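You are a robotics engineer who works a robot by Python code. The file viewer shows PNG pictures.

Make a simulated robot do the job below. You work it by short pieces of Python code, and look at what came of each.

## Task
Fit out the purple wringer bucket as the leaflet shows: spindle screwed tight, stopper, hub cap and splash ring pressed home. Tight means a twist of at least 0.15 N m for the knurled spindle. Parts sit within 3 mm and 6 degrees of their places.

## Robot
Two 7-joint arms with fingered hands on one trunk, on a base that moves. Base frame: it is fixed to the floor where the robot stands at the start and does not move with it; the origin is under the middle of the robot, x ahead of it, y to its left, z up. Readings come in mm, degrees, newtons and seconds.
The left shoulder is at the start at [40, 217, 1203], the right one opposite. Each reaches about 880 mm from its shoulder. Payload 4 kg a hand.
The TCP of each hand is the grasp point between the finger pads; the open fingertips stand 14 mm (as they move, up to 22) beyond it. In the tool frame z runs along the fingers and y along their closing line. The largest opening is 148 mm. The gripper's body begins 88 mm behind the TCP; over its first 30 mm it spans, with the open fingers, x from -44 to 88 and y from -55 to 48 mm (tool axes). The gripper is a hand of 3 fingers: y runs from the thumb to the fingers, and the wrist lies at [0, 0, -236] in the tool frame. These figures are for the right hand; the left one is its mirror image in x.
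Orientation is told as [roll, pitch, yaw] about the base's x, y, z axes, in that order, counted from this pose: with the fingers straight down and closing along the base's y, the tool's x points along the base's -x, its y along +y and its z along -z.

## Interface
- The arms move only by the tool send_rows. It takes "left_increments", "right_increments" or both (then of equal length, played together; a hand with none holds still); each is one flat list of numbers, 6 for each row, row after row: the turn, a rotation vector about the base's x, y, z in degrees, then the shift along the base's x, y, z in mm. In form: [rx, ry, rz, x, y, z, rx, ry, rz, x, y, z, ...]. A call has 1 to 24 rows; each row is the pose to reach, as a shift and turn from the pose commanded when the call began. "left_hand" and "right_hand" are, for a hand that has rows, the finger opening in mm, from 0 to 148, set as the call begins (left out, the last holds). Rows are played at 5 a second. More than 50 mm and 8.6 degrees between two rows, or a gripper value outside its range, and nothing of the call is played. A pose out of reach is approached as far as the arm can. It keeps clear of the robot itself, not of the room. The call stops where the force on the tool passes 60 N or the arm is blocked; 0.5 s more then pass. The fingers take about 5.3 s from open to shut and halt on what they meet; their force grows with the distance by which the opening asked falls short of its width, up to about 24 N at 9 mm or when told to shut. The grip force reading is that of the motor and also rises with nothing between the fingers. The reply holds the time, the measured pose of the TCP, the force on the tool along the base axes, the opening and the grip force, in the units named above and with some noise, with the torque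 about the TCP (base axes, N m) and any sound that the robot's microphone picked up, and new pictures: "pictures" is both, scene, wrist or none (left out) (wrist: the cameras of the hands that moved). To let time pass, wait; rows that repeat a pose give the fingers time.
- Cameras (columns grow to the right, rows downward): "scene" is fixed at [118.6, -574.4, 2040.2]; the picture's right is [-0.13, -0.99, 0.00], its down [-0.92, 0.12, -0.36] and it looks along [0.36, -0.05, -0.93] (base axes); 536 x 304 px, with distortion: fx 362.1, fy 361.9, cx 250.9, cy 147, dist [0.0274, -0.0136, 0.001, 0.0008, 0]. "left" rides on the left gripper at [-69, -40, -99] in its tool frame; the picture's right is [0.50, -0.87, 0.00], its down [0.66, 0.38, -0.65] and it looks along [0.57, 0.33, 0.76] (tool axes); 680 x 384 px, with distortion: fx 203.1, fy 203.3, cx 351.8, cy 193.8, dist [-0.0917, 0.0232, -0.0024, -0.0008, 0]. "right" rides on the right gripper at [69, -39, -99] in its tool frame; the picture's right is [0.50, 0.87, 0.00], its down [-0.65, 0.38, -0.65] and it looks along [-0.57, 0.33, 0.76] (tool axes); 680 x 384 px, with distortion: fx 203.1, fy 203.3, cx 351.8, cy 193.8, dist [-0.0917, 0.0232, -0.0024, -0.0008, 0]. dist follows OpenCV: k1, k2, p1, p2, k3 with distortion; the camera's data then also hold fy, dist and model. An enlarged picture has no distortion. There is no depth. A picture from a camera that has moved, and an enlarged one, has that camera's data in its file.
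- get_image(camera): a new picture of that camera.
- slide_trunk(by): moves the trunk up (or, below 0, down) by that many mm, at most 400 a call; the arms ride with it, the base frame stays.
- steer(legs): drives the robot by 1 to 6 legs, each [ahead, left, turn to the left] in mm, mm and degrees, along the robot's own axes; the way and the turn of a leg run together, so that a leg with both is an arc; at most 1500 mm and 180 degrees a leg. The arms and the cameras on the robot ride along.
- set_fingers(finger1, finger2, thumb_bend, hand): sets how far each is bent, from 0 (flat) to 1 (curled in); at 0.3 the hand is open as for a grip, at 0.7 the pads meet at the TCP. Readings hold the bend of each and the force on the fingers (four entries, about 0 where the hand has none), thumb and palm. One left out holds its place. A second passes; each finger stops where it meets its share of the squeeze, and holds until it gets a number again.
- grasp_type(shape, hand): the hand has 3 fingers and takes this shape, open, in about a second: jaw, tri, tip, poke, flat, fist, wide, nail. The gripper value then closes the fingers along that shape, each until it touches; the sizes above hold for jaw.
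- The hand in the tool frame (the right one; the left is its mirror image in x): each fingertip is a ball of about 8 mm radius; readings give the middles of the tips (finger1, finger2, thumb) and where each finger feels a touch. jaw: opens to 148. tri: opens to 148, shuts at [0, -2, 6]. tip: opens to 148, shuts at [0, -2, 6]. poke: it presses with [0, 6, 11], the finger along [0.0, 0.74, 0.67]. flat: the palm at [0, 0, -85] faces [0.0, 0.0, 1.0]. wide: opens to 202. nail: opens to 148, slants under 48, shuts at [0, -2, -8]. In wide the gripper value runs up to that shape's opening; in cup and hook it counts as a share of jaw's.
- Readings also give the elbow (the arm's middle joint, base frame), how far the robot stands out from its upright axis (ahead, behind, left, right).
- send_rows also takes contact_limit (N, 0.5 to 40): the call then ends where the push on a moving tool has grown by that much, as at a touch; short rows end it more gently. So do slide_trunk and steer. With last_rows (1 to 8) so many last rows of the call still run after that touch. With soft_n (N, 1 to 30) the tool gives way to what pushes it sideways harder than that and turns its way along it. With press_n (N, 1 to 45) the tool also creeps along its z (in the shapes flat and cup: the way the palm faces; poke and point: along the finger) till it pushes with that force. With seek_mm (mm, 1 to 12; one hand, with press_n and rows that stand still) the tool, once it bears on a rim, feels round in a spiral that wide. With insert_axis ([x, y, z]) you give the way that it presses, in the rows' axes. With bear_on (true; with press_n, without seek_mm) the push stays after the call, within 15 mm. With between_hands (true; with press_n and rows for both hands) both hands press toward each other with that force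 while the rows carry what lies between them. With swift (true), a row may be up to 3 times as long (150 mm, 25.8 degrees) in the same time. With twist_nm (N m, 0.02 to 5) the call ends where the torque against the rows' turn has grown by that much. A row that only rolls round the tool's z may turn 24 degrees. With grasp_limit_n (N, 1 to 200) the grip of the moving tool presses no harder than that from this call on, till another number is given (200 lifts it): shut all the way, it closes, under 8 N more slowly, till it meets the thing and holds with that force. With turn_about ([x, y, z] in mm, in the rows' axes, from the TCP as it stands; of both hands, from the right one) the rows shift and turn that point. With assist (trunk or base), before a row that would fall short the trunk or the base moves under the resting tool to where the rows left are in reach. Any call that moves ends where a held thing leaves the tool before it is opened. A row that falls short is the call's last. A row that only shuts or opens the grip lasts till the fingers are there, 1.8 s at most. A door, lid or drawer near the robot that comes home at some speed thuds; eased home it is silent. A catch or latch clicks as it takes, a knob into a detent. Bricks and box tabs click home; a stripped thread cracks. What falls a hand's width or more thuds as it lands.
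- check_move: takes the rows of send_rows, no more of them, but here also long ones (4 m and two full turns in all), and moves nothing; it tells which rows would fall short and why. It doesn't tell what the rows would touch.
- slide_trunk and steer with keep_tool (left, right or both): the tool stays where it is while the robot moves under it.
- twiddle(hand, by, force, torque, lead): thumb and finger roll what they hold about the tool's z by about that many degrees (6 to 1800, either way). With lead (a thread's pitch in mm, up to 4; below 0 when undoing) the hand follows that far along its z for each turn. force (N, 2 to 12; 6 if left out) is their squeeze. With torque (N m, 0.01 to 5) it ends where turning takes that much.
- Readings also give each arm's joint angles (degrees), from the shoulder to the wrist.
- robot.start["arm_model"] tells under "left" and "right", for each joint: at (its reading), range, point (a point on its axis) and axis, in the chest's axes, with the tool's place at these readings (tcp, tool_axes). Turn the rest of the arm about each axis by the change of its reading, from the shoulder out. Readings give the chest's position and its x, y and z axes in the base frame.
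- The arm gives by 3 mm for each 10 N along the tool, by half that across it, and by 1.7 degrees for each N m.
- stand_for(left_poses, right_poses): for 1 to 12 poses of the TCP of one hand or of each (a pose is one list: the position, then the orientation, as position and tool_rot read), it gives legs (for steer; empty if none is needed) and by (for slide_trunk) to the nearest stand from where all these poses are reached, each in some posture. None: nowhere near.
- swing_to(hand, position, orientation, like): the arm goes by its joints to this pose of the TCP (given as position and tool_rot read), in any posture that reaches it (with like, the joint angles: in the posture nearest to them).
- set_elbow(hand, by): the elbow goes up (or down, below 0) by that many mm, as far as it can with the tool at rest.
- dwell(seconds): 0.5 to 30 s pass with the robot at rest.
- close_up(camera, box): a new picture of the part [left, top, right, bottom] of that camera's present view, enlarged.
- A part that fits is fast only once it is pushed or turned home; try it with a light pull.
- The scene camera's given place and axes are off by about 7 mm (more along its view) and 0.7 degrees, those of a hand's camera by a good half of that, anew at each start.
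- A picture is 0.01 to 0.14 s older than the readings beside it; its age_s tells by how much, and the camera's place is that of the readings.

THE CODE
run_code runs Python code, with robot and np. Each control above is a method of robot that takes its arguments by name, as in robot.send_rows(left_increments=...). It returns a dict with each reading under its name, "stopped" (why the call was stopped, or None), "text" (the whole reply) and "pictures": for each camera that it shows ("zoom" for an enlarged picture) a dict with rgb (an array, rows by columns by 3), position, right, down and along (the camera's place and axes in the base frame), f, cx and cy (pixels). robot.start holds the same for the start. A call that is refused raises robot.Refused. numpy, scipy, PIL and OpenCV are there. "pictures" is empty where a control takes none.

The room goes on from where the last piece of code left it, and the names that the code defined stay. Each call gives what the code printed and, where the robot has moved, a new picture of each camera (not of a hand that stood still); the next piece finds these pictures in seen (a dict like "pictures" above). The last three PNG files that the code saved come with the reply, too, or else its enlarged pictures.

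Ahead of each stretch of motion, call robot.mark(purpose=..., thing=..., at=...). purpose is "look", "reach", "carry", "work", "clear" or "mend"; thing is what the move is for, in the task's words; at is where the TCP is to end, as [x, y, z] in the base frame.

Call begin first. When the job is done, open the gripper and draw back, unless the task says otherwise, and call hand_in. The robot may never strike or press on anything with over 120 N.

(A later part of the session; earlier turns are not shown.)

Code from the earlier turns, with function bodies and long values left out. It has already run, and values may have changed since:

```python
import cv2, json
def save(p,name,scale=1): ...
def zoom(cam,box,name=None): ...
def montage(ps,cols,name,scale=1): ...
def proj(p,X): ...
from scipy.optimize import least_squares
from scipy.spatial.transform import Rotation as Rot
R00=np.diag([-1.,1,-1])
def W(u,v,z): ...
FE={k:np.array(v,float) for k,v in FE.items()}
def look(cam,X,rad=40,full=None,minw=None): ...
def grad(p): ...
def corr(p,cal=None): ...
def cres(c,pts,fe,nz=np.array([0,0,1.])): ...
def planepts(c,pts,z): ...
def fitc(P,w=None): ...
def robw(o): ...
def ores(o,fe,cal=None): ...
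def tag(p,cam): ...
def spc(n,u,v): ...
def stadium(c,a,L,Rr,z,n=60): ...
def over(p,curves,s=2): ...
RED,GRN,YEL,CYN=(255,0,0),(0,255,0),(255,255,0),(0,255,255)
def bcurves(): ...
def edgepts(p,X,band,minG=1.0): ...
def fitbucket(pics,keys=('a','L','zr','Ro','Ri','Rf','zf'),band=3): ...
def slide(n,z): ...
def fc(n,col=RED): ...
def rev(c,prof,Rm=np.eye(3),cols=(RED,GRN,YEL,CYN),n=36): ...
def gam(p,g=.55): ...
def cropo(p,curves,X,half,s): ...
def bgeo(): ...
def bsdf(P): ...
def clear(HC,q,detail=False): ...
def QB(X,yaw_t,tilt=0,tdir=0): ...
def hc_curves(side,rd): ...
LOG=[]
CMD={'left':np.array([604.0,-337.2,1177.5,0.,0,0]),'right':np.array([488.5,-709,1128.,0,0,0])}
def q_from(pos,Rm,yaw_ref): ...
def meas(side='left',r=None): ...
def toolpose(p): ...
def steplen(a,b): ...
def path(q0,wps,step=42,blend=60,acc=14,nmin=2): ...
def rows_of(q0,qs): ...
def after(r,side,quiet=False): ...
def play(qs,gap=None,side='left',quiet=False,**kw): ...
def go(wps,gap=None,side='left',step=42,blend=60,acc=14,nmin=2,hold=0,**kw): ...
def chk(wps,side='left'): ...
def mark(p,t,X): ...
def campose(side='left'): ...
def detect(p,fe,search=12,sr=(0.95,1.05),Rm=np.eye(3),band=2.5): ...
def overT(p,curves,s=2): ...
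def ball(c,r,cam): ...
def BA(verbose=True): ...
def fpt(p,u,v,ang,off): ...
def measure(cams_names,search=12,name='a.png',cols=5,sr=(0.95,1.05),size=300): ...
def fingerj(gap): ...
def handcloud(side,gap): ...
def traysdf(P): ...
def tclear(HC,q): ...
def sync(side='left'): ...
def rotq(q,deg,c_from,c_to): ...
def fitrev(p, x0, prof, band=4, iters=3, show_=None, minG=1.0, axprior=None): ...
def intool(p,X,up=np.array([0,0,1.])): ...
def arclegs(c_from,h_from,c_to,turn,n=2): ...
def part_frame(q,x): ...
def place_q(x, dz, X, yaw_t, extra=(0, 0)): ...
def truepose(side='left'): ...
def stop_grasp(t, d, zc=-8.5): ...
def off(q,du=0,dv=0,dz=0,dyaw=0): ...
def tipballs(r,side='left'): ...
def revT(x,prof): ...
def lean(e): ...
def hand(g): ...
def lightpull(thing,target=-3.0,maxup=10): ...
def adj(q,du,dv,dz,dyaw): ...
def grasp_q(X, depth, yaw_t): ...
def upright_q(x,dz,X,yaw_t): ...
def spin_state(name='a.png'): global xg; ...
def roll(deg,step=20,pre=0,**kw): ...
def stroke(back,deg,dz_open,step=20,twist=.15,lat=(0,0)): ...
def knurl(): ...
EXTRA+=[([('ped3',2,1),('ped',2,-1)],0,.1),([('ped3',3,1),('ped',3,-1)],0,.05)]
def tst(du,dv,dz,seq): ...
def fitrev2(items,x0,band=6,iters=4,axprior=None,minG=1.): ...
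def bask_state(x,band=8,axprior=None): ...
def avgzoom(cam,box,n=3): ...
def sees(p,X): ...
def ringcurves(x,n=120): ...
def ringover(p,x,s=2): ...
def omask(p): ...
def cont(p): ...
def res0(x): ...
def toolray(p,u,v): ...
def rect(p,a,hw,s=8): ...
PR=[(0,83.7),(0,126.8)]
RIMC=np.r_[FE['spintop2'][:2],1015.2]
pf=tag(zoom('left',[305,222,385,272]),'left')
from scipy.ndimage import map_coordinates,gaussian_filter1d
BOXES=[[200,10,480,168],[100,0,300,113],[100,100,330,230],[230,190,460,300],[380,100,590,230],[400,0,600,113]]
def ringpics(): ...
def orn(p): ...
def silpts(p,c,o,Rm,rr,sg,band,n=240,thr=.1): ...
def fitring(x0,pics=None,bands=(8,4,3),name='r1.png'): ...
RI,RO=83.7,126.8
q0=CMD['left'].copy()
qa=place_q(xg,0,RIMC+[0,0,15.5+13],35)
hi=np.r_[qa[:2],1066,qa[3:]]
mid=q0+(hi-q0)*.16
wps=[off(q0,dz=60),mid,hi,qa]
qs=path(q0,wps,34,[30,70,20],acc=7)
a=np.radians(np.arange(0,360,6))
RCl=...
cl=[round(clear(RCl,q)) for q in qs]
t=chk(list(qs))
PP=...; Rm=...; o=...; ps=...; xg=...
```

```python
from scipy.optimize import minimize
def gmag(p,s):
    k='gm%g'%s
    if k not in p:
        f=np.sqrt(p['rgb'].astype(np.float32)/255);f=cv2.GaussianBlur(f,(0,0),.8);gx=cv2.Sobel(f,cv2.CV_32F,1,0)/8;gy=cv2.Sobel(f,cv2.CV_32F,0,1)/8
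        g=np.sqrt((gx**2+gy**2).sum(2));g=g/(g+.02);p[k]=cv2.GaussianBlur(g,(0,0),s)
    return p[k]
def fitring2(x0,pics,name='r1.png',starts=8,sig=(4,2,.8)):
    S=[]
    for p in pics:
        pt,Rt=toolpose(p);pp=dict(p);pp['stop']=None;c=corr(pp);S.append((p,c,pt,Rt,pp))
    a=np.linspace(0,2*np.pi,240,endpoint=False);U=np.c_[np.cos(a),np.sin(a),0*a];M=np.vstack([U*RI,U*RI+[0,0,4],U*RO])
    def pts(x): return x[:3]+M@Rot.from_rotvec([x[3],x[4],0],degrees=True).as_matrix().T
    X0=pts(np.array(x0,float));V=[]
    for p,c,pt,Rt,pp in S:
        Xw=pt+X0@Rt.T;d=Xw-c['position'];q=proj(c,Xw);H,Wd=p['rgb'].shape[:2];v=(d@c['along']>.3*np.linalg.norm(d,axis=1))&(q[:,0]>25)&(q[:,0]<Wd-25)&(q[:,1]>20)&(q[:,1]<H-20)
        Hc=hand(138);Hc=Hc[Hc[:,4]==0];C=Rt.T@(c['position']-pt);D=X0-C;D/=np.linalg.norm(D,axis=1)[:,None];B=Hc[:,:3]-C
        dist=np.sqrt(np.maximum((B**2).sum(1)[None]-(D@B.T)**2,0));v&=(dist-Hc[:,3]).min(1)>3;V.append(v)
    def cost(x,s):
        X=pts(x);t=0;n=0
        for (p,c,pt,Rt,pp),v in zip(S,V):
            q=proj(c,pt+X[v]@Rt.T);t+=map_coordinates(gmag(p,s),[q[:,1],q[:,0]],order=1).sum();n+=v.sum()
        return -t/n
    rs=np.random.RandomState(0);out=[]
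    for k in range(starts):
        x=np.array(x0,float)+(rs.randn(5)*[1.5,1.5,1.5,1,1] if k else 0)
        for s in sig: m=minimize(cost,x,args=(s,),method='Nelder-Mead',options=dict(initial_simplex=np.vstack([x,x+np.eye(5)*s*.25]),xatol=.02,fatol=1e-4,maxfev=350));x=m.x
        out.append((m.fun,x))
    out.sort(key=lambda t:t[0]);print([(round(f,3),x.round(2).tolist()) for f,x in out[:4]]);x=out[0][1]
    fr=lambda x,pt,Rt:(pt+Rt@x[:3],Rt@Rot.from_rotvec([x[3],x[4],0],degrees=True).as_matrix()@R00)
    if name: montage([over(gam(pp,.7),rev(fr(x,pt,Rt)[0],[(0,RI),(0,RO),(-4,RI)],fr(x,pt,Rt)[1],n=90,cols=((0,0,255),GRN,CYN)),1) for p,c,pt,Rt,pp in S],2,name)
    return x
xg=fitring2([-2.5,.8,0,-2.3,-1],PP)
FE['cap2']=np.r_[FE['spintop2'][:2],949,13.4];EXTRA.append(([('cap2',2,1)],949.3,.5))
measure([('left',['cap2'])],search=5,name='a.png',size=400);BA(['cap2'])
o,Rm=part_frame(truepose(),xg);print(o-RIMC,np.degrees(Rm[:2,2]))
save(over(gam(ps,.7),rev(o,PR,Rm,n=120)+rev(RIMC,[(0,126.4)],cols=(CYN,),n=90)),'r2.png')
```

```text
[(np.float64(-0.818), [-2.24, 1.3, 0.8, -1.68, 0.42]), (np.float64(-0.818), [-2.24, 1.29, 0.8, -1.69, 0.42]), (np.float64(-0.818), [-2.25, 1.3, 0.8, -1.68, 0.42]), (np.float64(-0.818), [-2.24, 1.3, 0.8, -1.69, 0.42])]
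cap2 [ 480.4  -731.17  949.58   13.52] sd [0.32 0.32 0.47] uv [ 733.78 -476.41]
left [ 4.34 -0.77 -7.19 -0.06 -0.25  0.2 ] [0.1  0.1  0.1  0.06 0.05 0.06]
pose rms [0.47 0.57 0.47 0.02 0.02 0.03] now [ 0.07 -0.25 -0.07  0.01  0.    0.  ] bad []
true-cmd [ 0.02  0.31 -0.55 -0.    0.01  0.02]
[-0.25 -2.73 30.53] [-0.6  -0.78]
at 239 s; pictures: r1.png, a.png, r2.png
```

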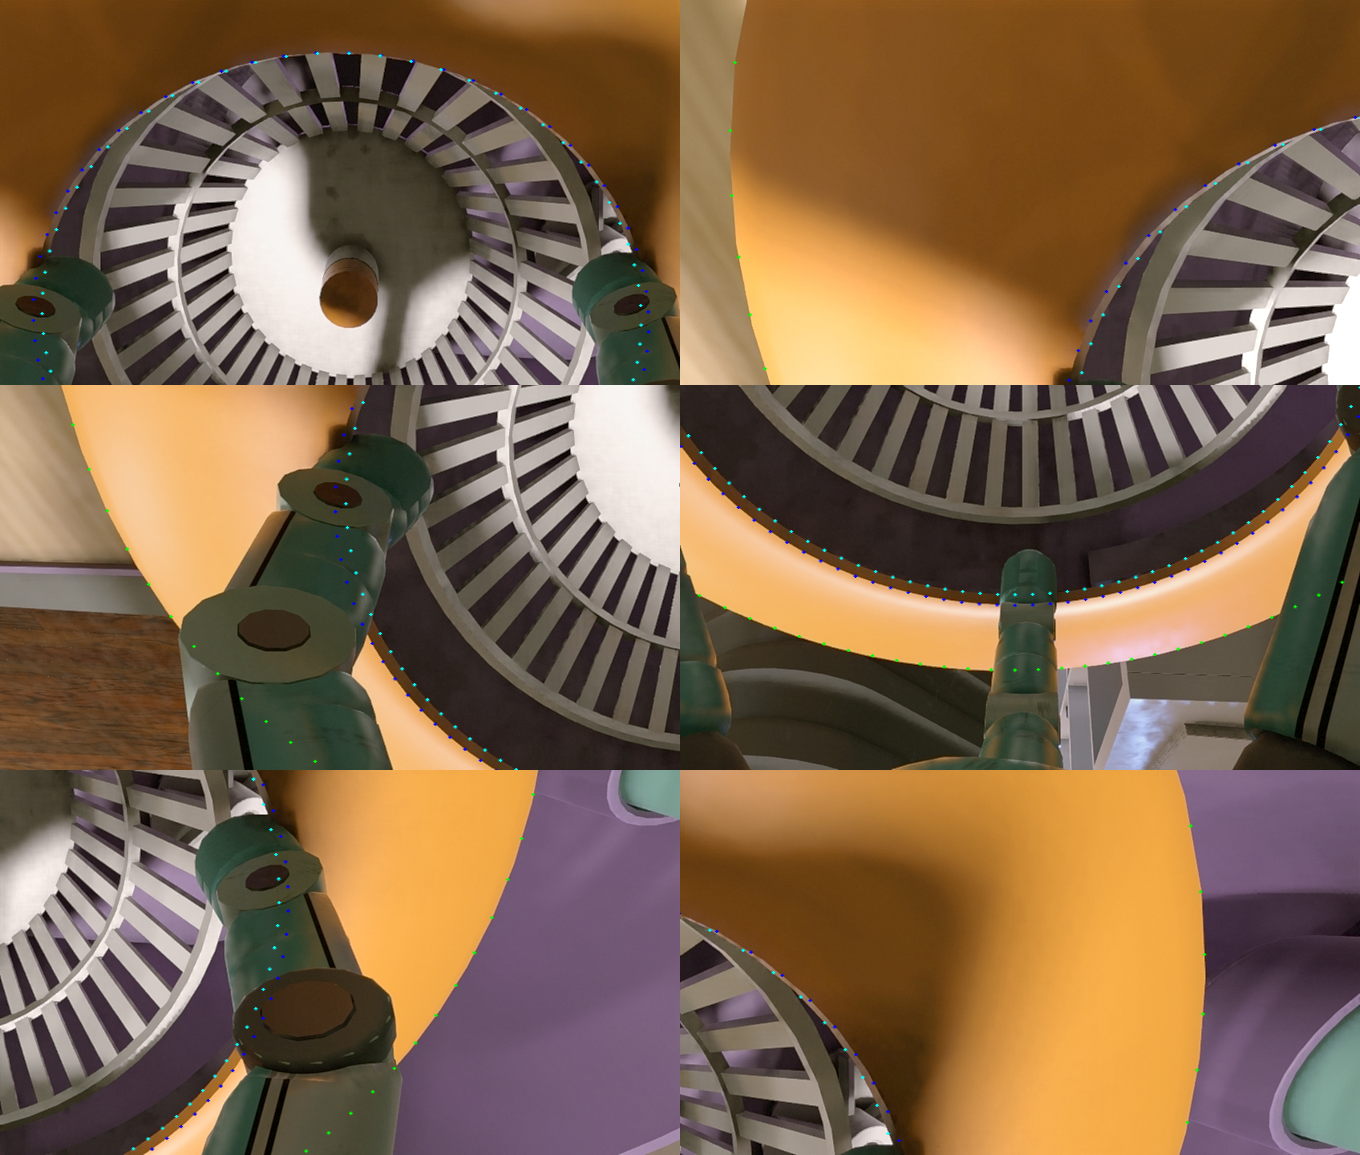

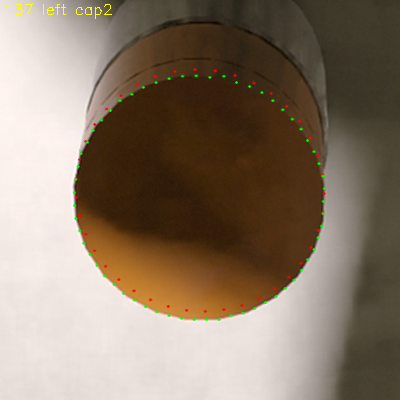

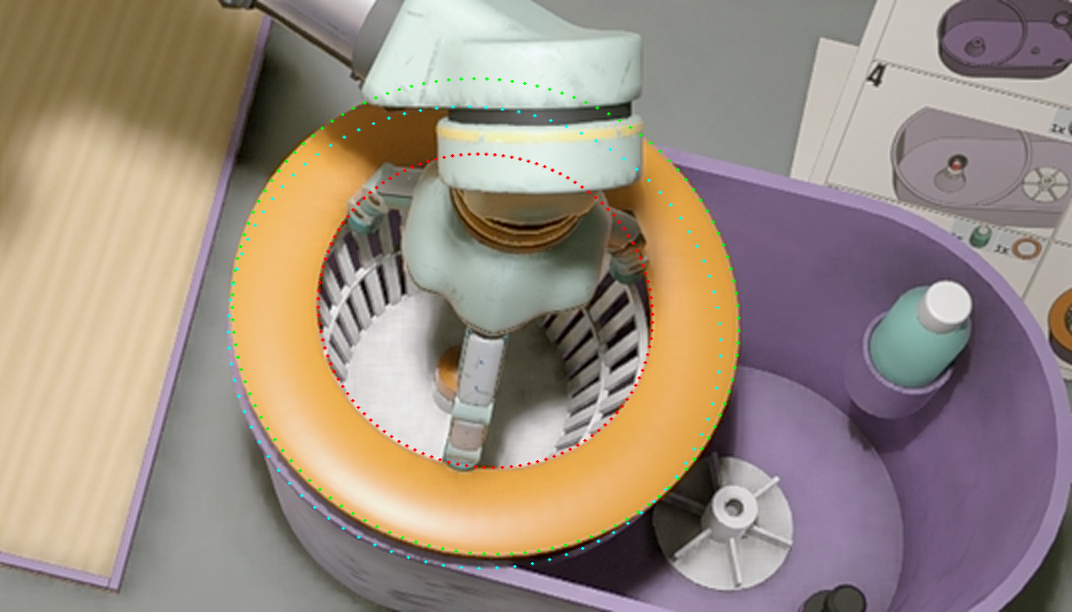

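```python
RIMC=np.r_[FE['spintop2'][:2],1015.2]
CMD['left']=truepose()
wps=[place_q(xg,0,RIMC+[0,0,h],35) for h in (20,2)]
r=go(wps,step=4,acc=3,blend=3,contact_limit=5)
PP=ringpics();xg=fitring2(xg,PP,starts=4)
o,Rm=part_frame(truepose(),xg);print(o-RIMC,np.degrees(Rm[:2,2]))
ps=tag(zoom('scene',[225,95,375,200]),'scene')
save(over(gam(ps,.7),rev(o,PR,Rm,n=120)+rev(RIMC,[(0,126.4)],cols=(CYN,),n=90)),'r2.png')
```

```text
true-cmd [ 0.02  0.31 -0.55 -0.    0.01  0.02]
t 241.1 stopped: None
left pos [478.2, -733.2, 1017.7] rot [-2.0, -0.5, 11.1] F [0.9, 3.3, 2.4] T [-0.24, 0.07, -0.15]
  gap 139.4 grip 0.0 ff [12.9, 16.0, 0.0, 0.1, 9.4, 0.0] tips [[-70.5, 36.7, 7.6], [65.5, 38.0, 5.2], [0.6, -75.4, 7.4]]
  j [68.1, 52.8, -73.4, 116.4, -142.4, 115.2, 18.2] elbow [652.8, -507.6, 1242.3]
  extra {'left_touch': [[-75.9, 39.4, 2.0], [71.7, 41.3, -3.3], [-5.4, -84.3, 4.3]], "left joints allow a turn about the tool's z of": [210.0, -170.0], 'heard': 'snap'}
  meas-cmd [-0.29 -0.29 -0.33 -0.21 -0.14  0.3 ]
[(np.float64(-0.749), [-2.96, 1.56, 0.05, -2.13, 0.28]), (np.float64(-0.749), [-2.95, 1.56, 0.06, -2.13, 0.28]), (np.float64(-0.749), [-2.95, 1.56, 0.06, -2.14, 0.29]), (np.float64(-0.52), [-2.91, 9.05, -1.09, 0.36, 1.47])]
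true-cmd [ 0.32  0.19  1.83 -0.71  0.31  0.48]
[0.99 0.57 4.55] [0.24 0.01]
at 242 s; pictures: scene, left, r1.png, r2.png
```

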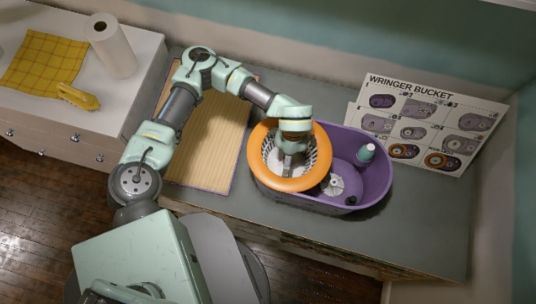

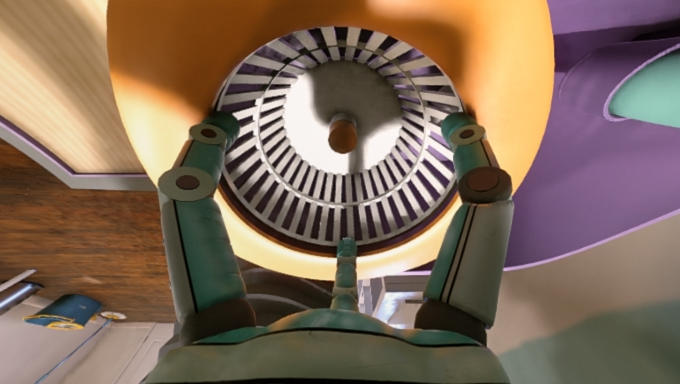

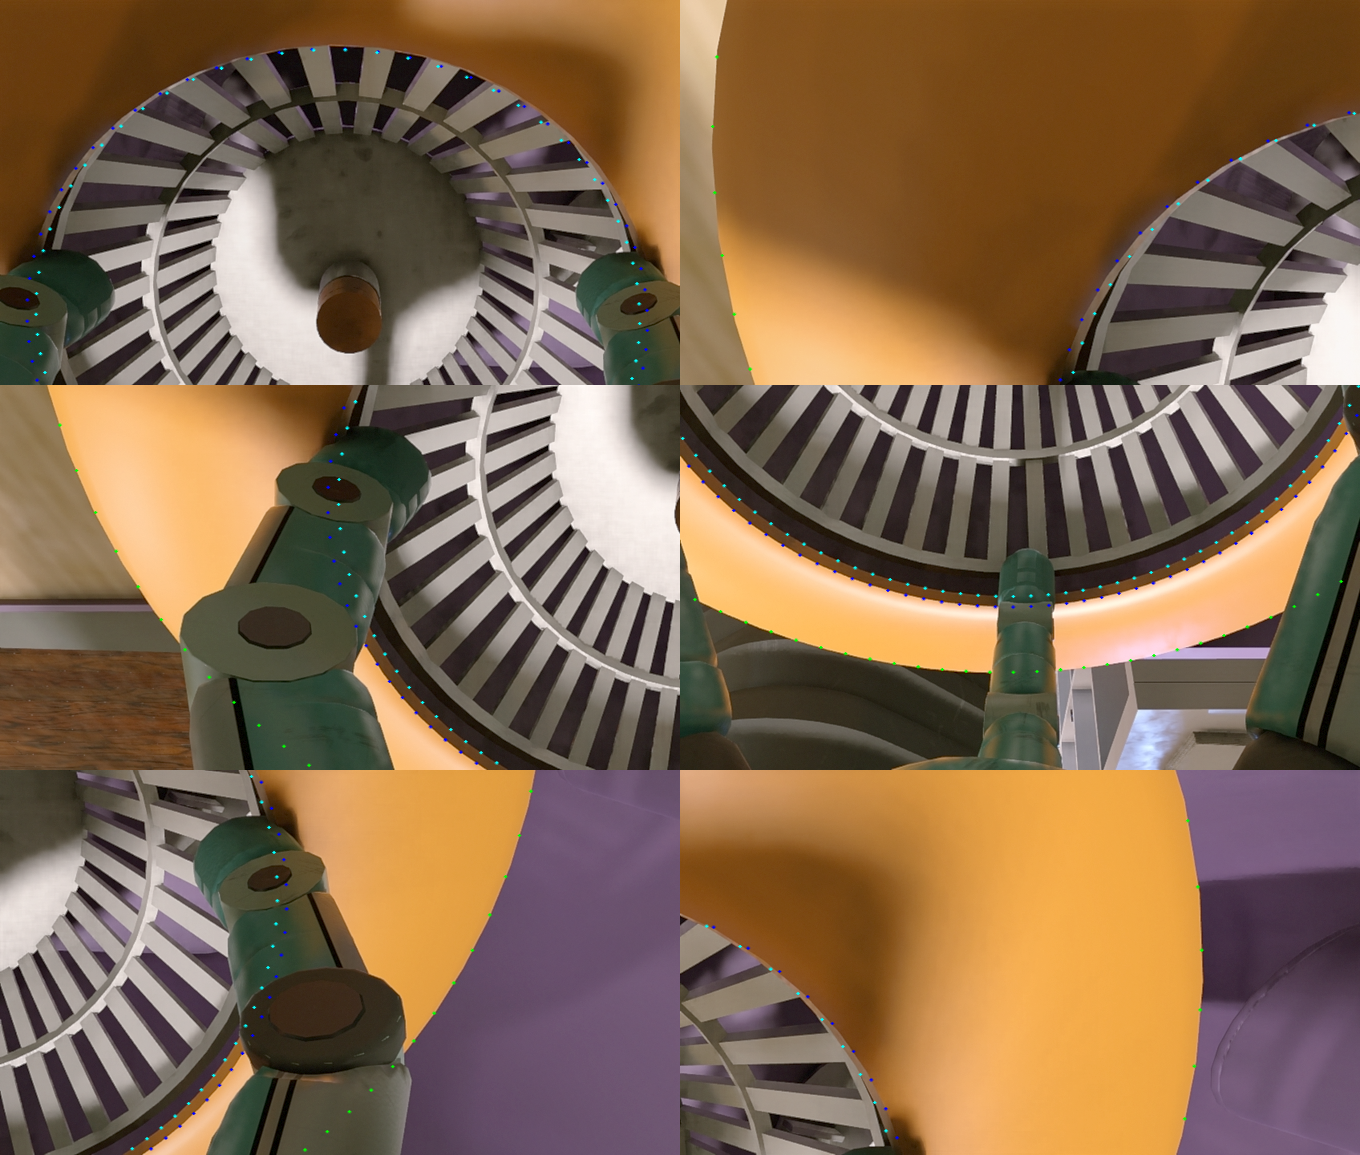

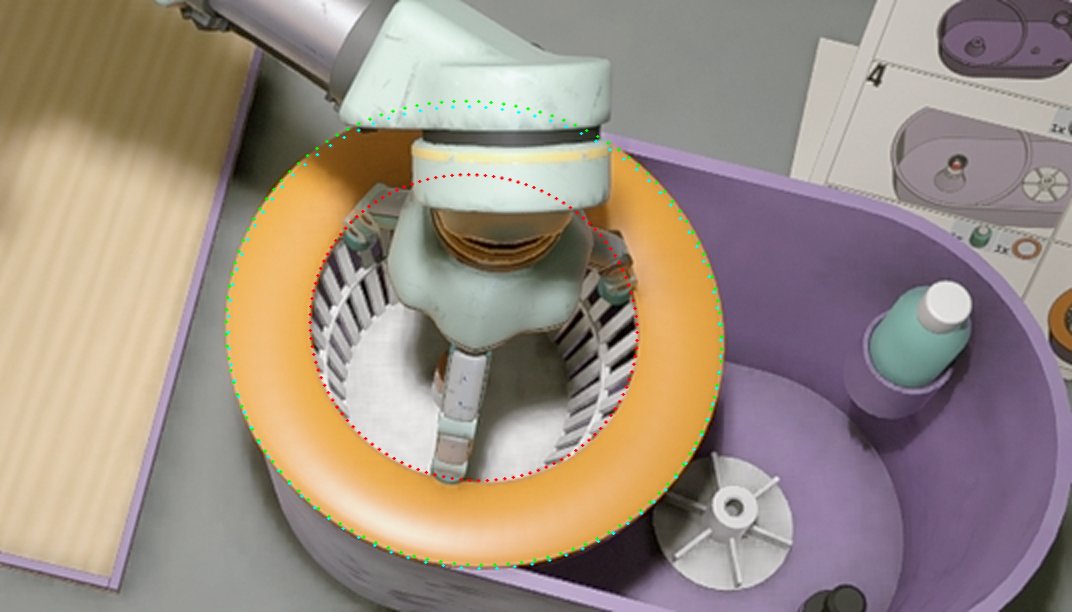

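```python
q=CMD['left'].copy()
mark('work','splash ring',q)
r=play([q]*5,press_n=12,insert_axis=[0,0,-1])
PP=ringpics();xg=fitring2(xg,PP,starts=4)
o,Rm=part_frame(truepose(),xg);print(o-RIMC,np.degrees(Rm[:2,2]))
pr=look('right',RIMC,170);save(gam(pr,.7),'r2.png',2)
```

```text
t 243.5 stopped: None
left pos [476.6, -733.0, 1015.7] rot [-2.5, -0.5, 10.5] F [2.5, 2.7, 3.4] T [-0.47, 0.46, -0.46]
  gap 137.2 grip 0.1 ff [11.5, 17.4, 0.1, 0.0, 9.8, 0.0] tips [[-69.3, 37.8, 6.1], [65.1, 36.7, 4.5], [0.1, -76.1, 8.1]]
  j [67.6, 52.9, -73.5, 116.6, -142.8, 114.3, 18.0] elbow [651.7, -508.1, 1237.6]
  extra {'left_mean force': [2.31, 0.39, 7.29], 'left_touch': [[-75.5, 41.9, -0.6], [72.5, 39.4, -6.0], [-1.0, -83.1, 3.4]], 'right_mean force': [-0.03, -0.12, -0.18], "left joints allow a turn about the tool's z of": [210.0, -170.0]}
  meas-cmd [0. 0. 0. 0. 0. 0.]
[(np.float64(-0.791), [-2.68, 2.39, -3.46, -2.09, -0.06]), (np.float64(-0.791), [-2.68, 2.39, -3.45, -2.08, -0.07]), (np.float64(-0.791), [-2.68, 2.4, -3.46, -2.07, -0.06]), (np.float64(-0.791), [-2.68, 2.41, -3.47, -2.07, -0.05])]
true-cmd [ 0.79 -1.48  0.74 -0.29  0.75 -0.33]
[-0.84 -0.31  4.61] [ 0.11 -0.03]
at 244 s; pictures: scene, left, r1.png, r2.png
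```

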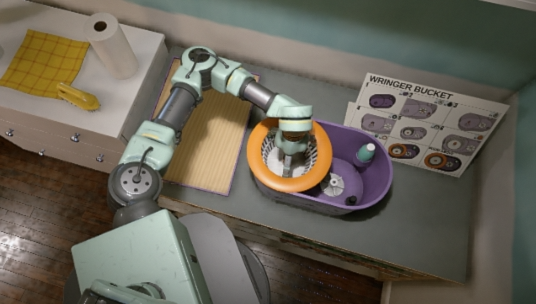

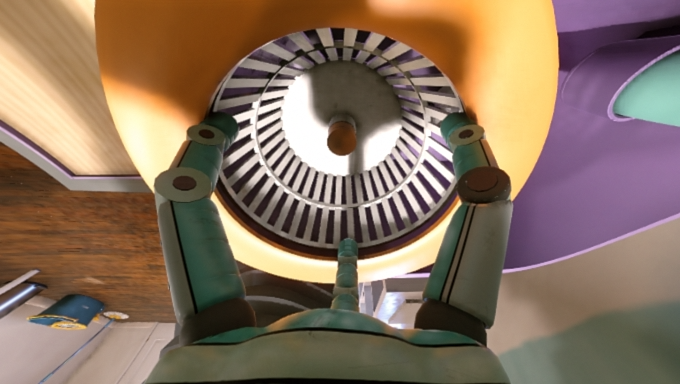

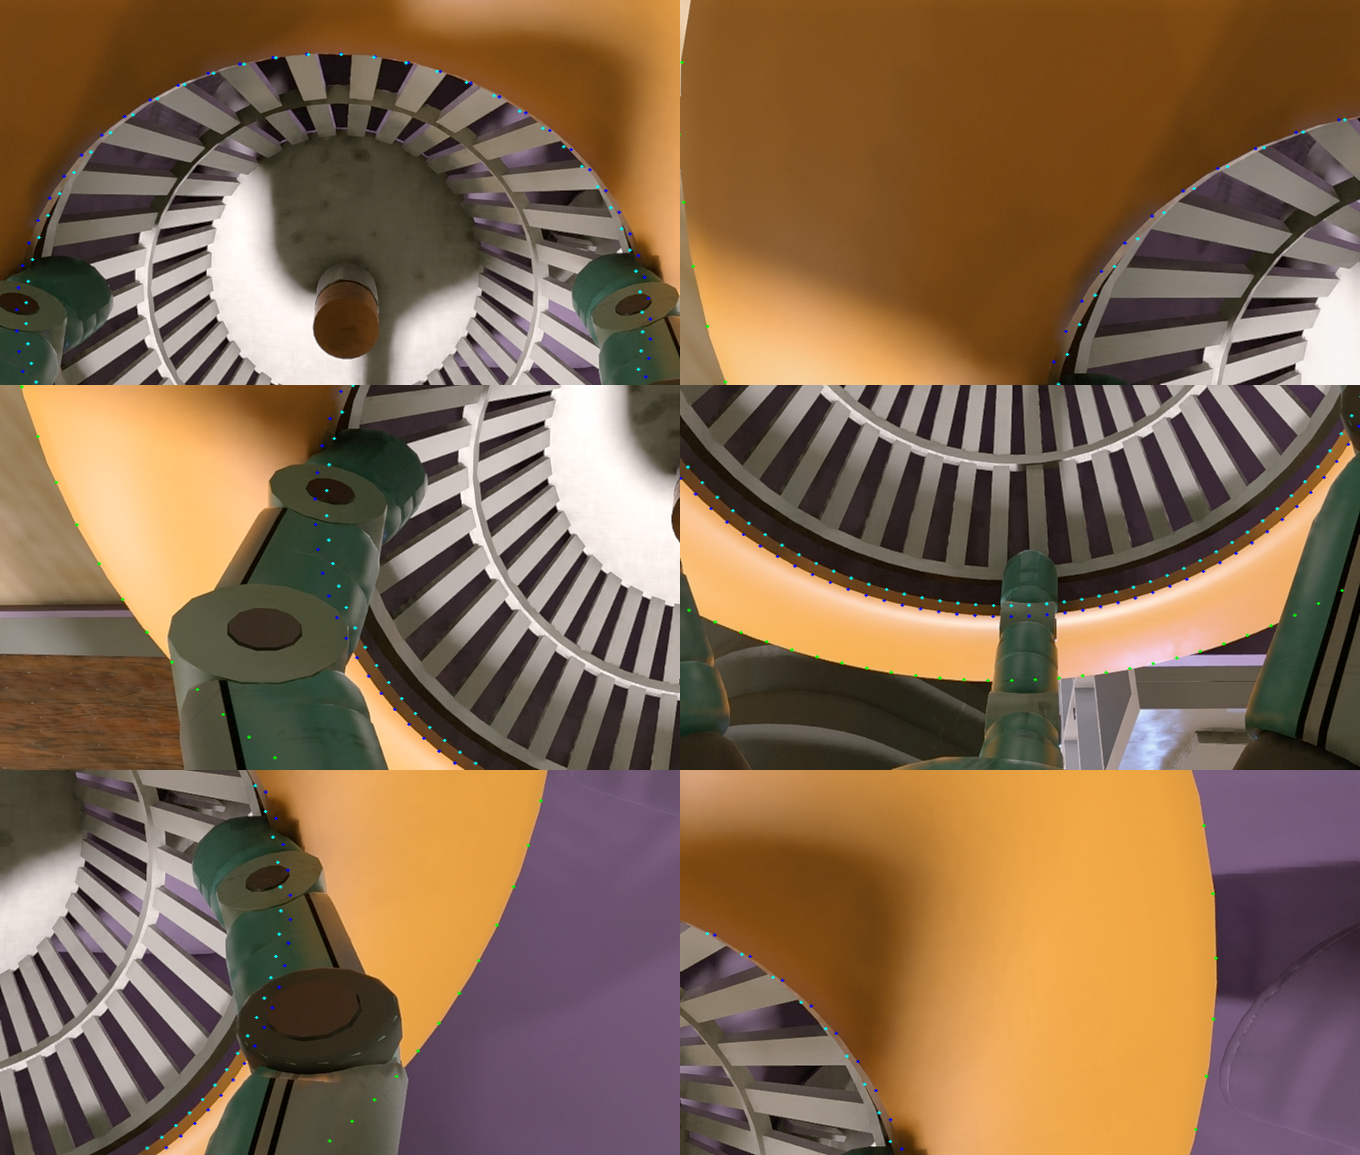

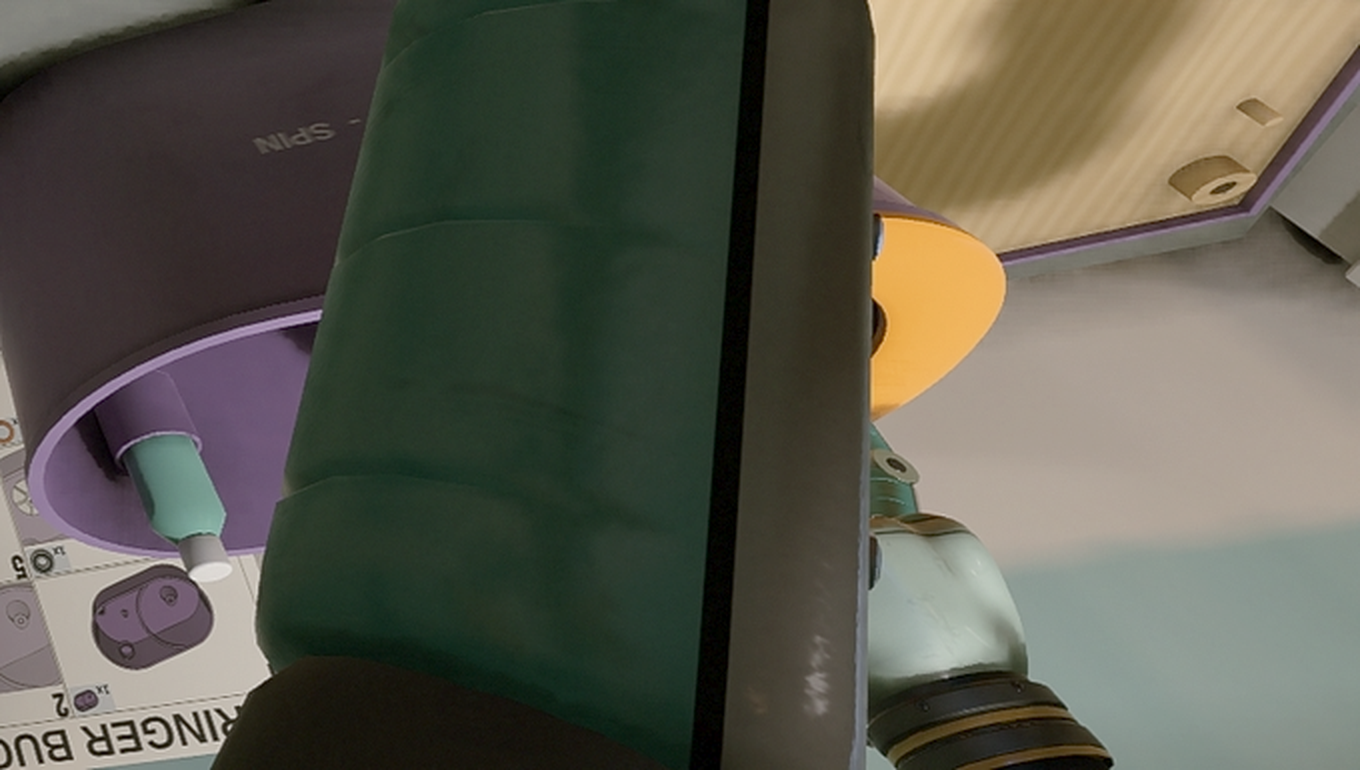

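```python
EX=RIMC+W(0,125,0)*1+W(-25,0,0)
pr0=look('right',EX,45)
q=CMD['left'].copy()
mark('work','splash ring',q+np.array([0,0,4,0,0,0]))
r=play([q+np.array([0,0,d,0,0,0]) for d in (3,6,9,11,12,12,12)])
PP=ringpics();xg=fitring2(xg+[0,0,2,0,0],PP,starts=6,name=None)
o,Rm=part_frame(truepose(),xg);print(o-RIMC,np.degrees(Rm[:2,2]))
pr1=look('right',EX,45);montage([gam(pr0,.7),gam(pr1,.7)],1,'r2.png',2)
```

```text
t 246.2 stopped: None
left pos [477.9, -734.4, 1024.6] rot [-1.9, -0.5, 11.1] F [0.6, 0.0, -2.4] T [-0.01, -0.02, 0.02]
  gap 143.1 grip 0.1 ff [17.4, 18.4, 0.0, 0.0, 11.8, 0.0] tips [[-69.8, 40.0, 5.2], [67.0, 38.4, 5.9], [0.2, -73.0, 7.2]]
  j [69.1, 52.9, -73.4, 116.8, -142.0, 116.0, 18.0] elbow [653.1, -505.6, 1244.5]
  extra {'left_mean force': [-0.16, 0.07, -1.77], 'left_touch': [[-75.8, 42.6, -0.3], [74.2, 40.7, -2.1], [-1.2, -82.0, 3.6]], 'right_mean force': [0.06, 0.02, 0.01], "left joints allow a turn about the tool's z of": [210.0, -170.0], 'heard': 'pop'}
  meas-cmd [ 1.3  -1.4  -3.1   0.6   0.09 -0.6 ]
[(np.float64(-0.812), [-3.18, 3.03, -3.82, -2.55, 0.68]), (np.float64(-0.812), [-3.18, 3.03, -3.82, -2.55, 0.67]), (np.float64(-0.812), [-3.18, 3.04, -3.82, -2.55, 0.67]), (np.float64(-0.812), [-3.18, 3.05, -3.82, -2.54, 0.66])]
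true-cmd [ 0.54  0.92 -2.95  0.57  0.15 -0.7 ]
[-0.82  2.83 13.3 ] [ 0.36 -0.7 ]
at 246 s; pictures: scene, left, r2.png
```

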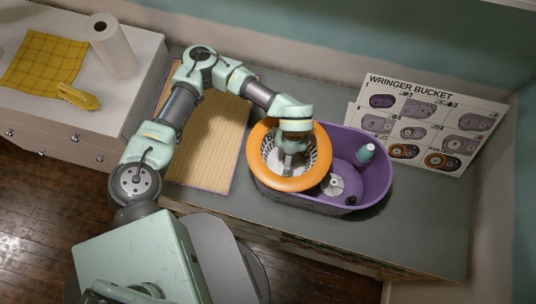

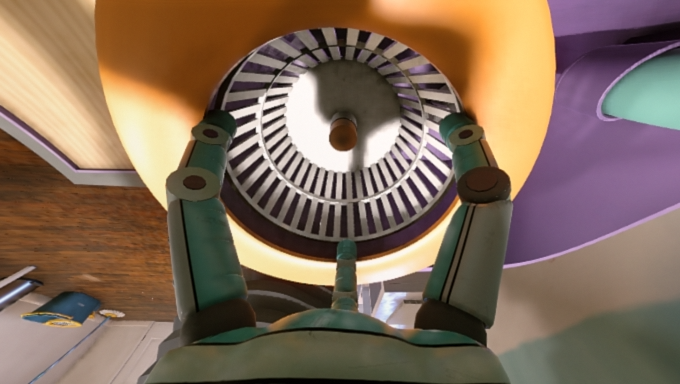

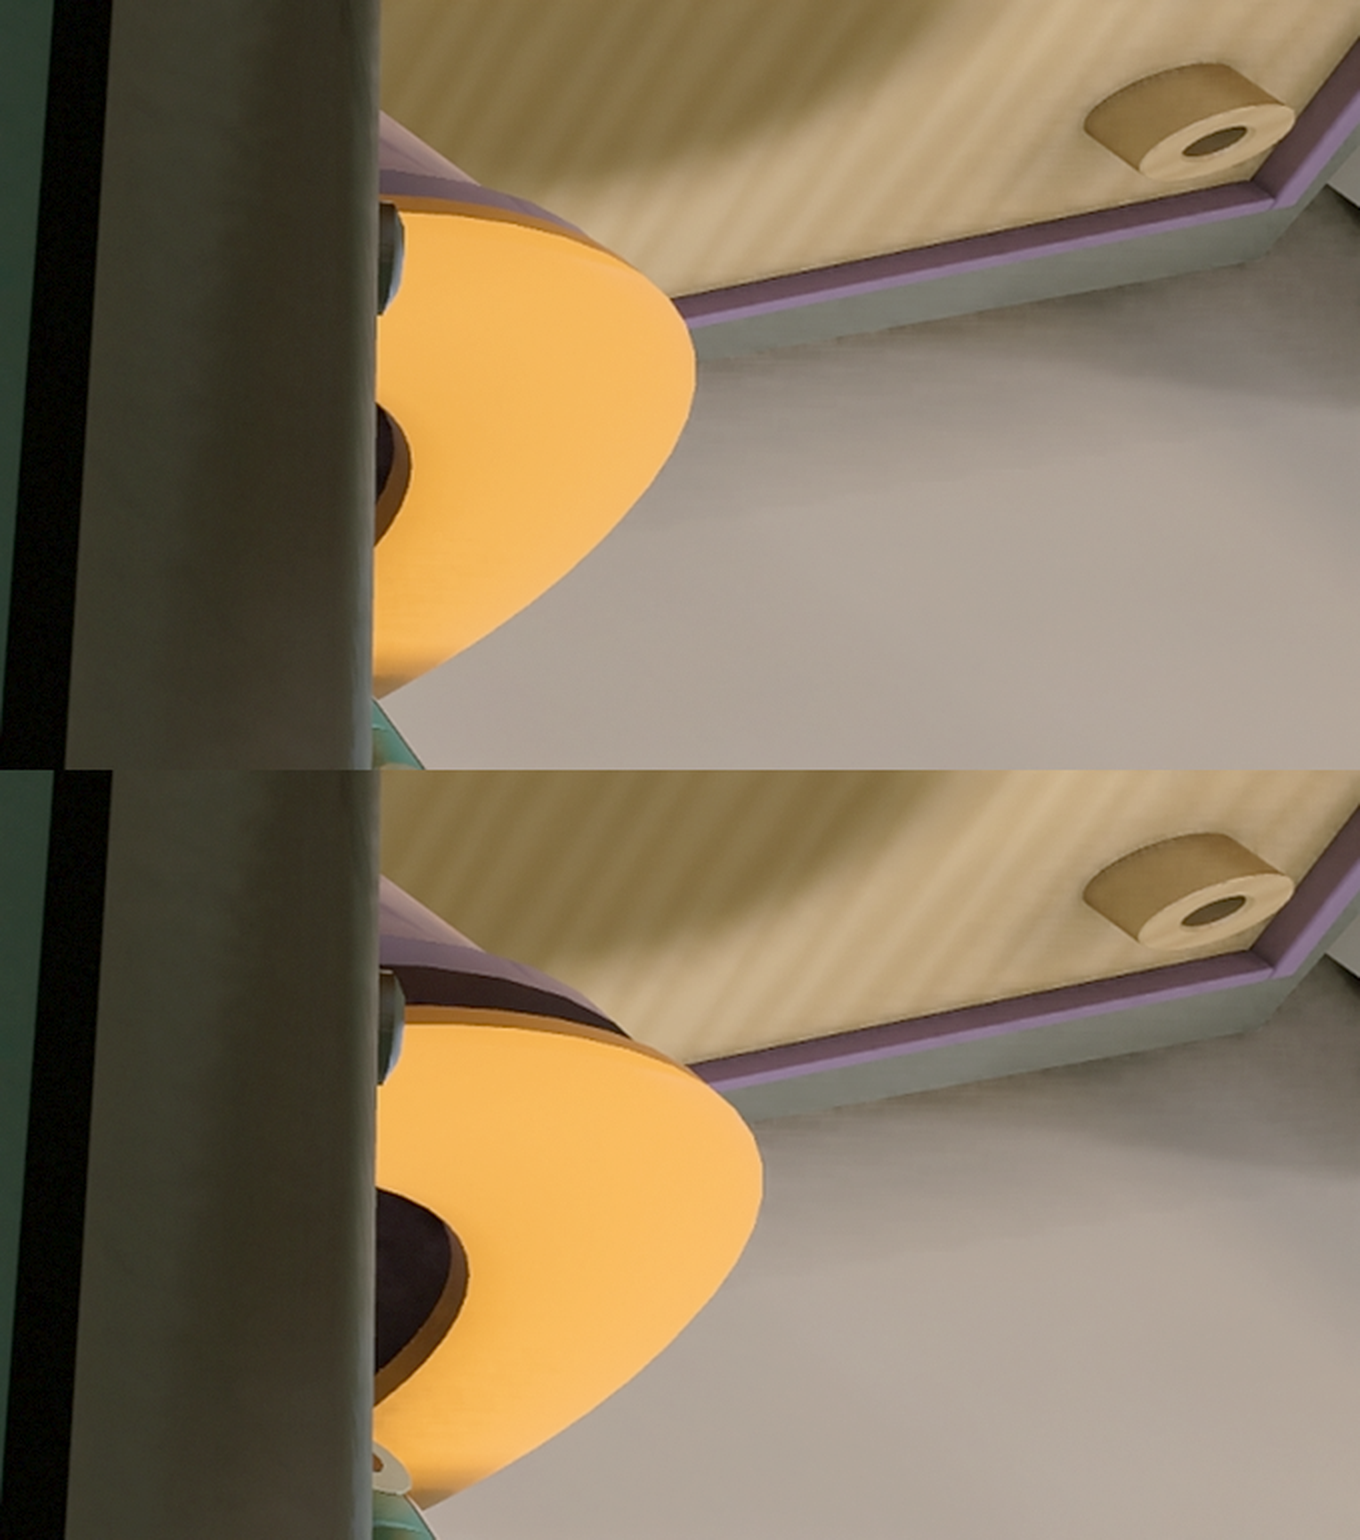

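```python
FE['cap3']=FE['cap2'].copy();EXTRA.append(([('cap3',2,1),('cap2',2,-1)],0,.1));EXTRA.append(([('cap3',3,1),('cap2',3,-1)],0,.1))
measure([('left',['cap3'])],search=6,name='a.png',size=400);BA(['cap2','cap3'])
ps2=tag(zoom('scene',[225,95,375,200]),'scene')
A=cv2.cvtColor(ps['rgb'],cv2.COLOR_RGB2GRAY).astype(np.float32);B=cv2.cvtColor(ps2['rgb'],cv2.COLOR_RGB2GRAY).astype(np.float32)
for nm,(x0,y0,x1,y1) in dict(bottle=(415,130,500,215),wheel=(350,240,410,300),leaflet=(430,10,530,90),tray=(0,200,100,300)).items():
    w=cv2.createHanningWindow((x1-x0,y1-y0),cv2.CV_32F);print(nm,np.round(cv2.phaseCorrelate(A[y0:y1,x0:x1].copy(),B[y0:y1,x0:x1].copy(),w)[0],2))
print('mm/px',1090/ps2['f'])
print([ (round(l[2]['clock'],1),l[2].get('heard')) for l in LOG if l[2].get('heard')])
save(over(gam(ps2,.7),rev(o,PR,Rm,n=120)+rev(RIMC,[(0,126.4)],cols=(CYN,),n=90)+rev(FE['hold2'],[(0,24.5)],cols=(CYN,))),'r2.png')
```

```text
cap2 [ 480.4  -731.17  949.58   13.51] sd [0.32 0.32 0.47] uv [ 733.78 -476.41]
cap3 [ 478.69 -729.31  949.58   13.5 ] sd [0.97 0.89 0.48] uv [ 731.47 -475.4 ]
left [ 4.34 -0.77 -7.19 -0.06 -0.25  0.2 ] [0.1  0.1  0.1  0.06 0.05 0.06]
pose rms [0.46 0.56 0.47 0.02 0.02 0.03] now [ 0.    0.02 -0.03 -0.   -0.   -0.  ] bad []
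bottle [-0.62 -0.13]
wheel [-0.1   0.12]
leaflet [-0.01  0.  ]
tray [0.11 0.12]
mm/px 1.0322947248792498
[(57.2, 'snap'), (196.2, 'snap'), (241.1, 'snap'), (246.2, 'pop')]
at 246 s; pictures: a.png, r2.png
```

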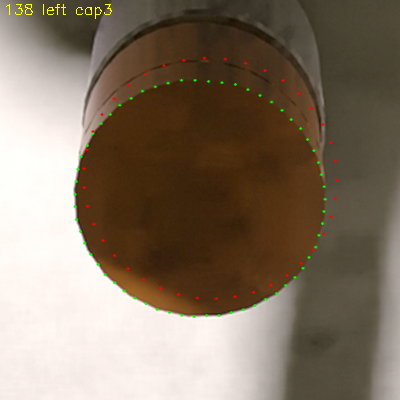

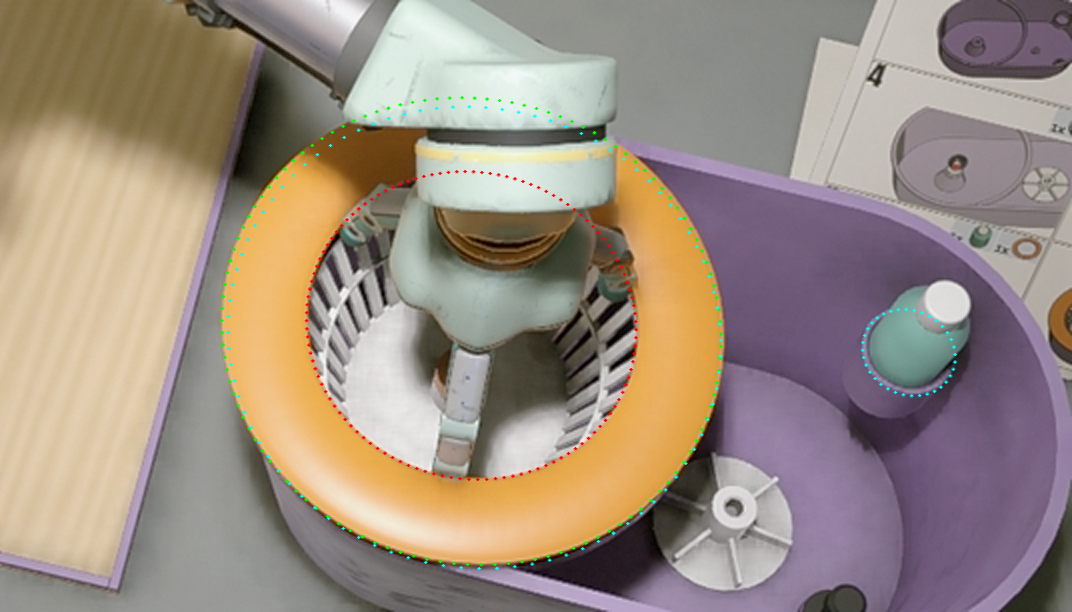

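```python
RIMC=np.r_[FE['cap3'][:2]+[.4,0],1015.7]
CMD['left']=truepose()
qa=place_q(xg,0,RIMC+[0,0,25],35)
mark('mend','splash ring',qa)
r=go([qa],step=6,acc=3)
PP=ringpics()
measure([('left',['cap3'])],search=6,name='a.png',size=400)
xg=fitring2(xg,PP,starts=5);BA(['cap3'])
RIMC=np.r_[FE['cap3'][:2]+[.4,0],1015.7]
o,Rm=part_frame(truepose(),xg);print(o-RIMC,np.degrees(Rm[:2,2]))
```

```text
true-cmd [ 0.54  0.92 -2.91  0.57  0.15 -0.7 ]
t 247.3 stopped: None
left pos [479.9, -735.3, 1035.6] rot [-2.9, -0.7, 11.6] F [-0.7, -0.1, -1.7] T [-0.02, -0.02, 0.0]
  gap 144.2 grip 0.1 ff [19.7, 22.1, 0.1, 0.1, 13.5, 0.0] tips [[-70.5, 40.7, 6.9], [68.1, 40.1, 7.0], [0.1, -73.1, 8.1]]
  j [70.4, 53.0, -73.2, 117.8, -142.1, 117.1, 18.7] elbow [654.0, -508.3, 1250.6]
  extra {'left_touch': [[-75.5, 43.1, -1.6], [74.1, 42.1, -2.0], [-0.8, -81.1, 3.2]], "left joints allow a turn about the tool's z of": [210.0, -170.0]}
  meas-cmd [ 3.25 -2.23 -1.38  0.28 -0.1   0.33]
[(np.float64(-0.812), [-2.97, 3.65, -3.71, -2.5, 0.55]), (np.float64(-0.812), [-2.97, 3.66, -3.73, -2.49, 0.54]), (np.float64(-0.812), [-2.96, 3.67, -3.73, -2.48, 0.54]), (np.float64(-0.811), [-2.97, 3.67, -3.73, -2.48, 0.54])]
cap3 [ 478.33 -730.06  949.58   13.51] sd [0.71 0.65 0.48] uv [ 731.44 -476.22]
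left [ 4.34 -0.77 -7.19 -0.06 -0.25  0.19] [0.1  0.1  0.1  0.06 0.05 0.06]
pose rms [0.49 0.55 0.46 0.02 0.02 0.03] now [-0.72 -0.08 -0.03  0.   -0.03 -0.01] bad []
true-cmd [ 0.41 -1.26  0.33  0.29 -0.06  0.26]
[ 0.42  0.07 25.18] [-0.19  0.29]
at 247 s; pictures: scene, left, a.png, r1.png
```

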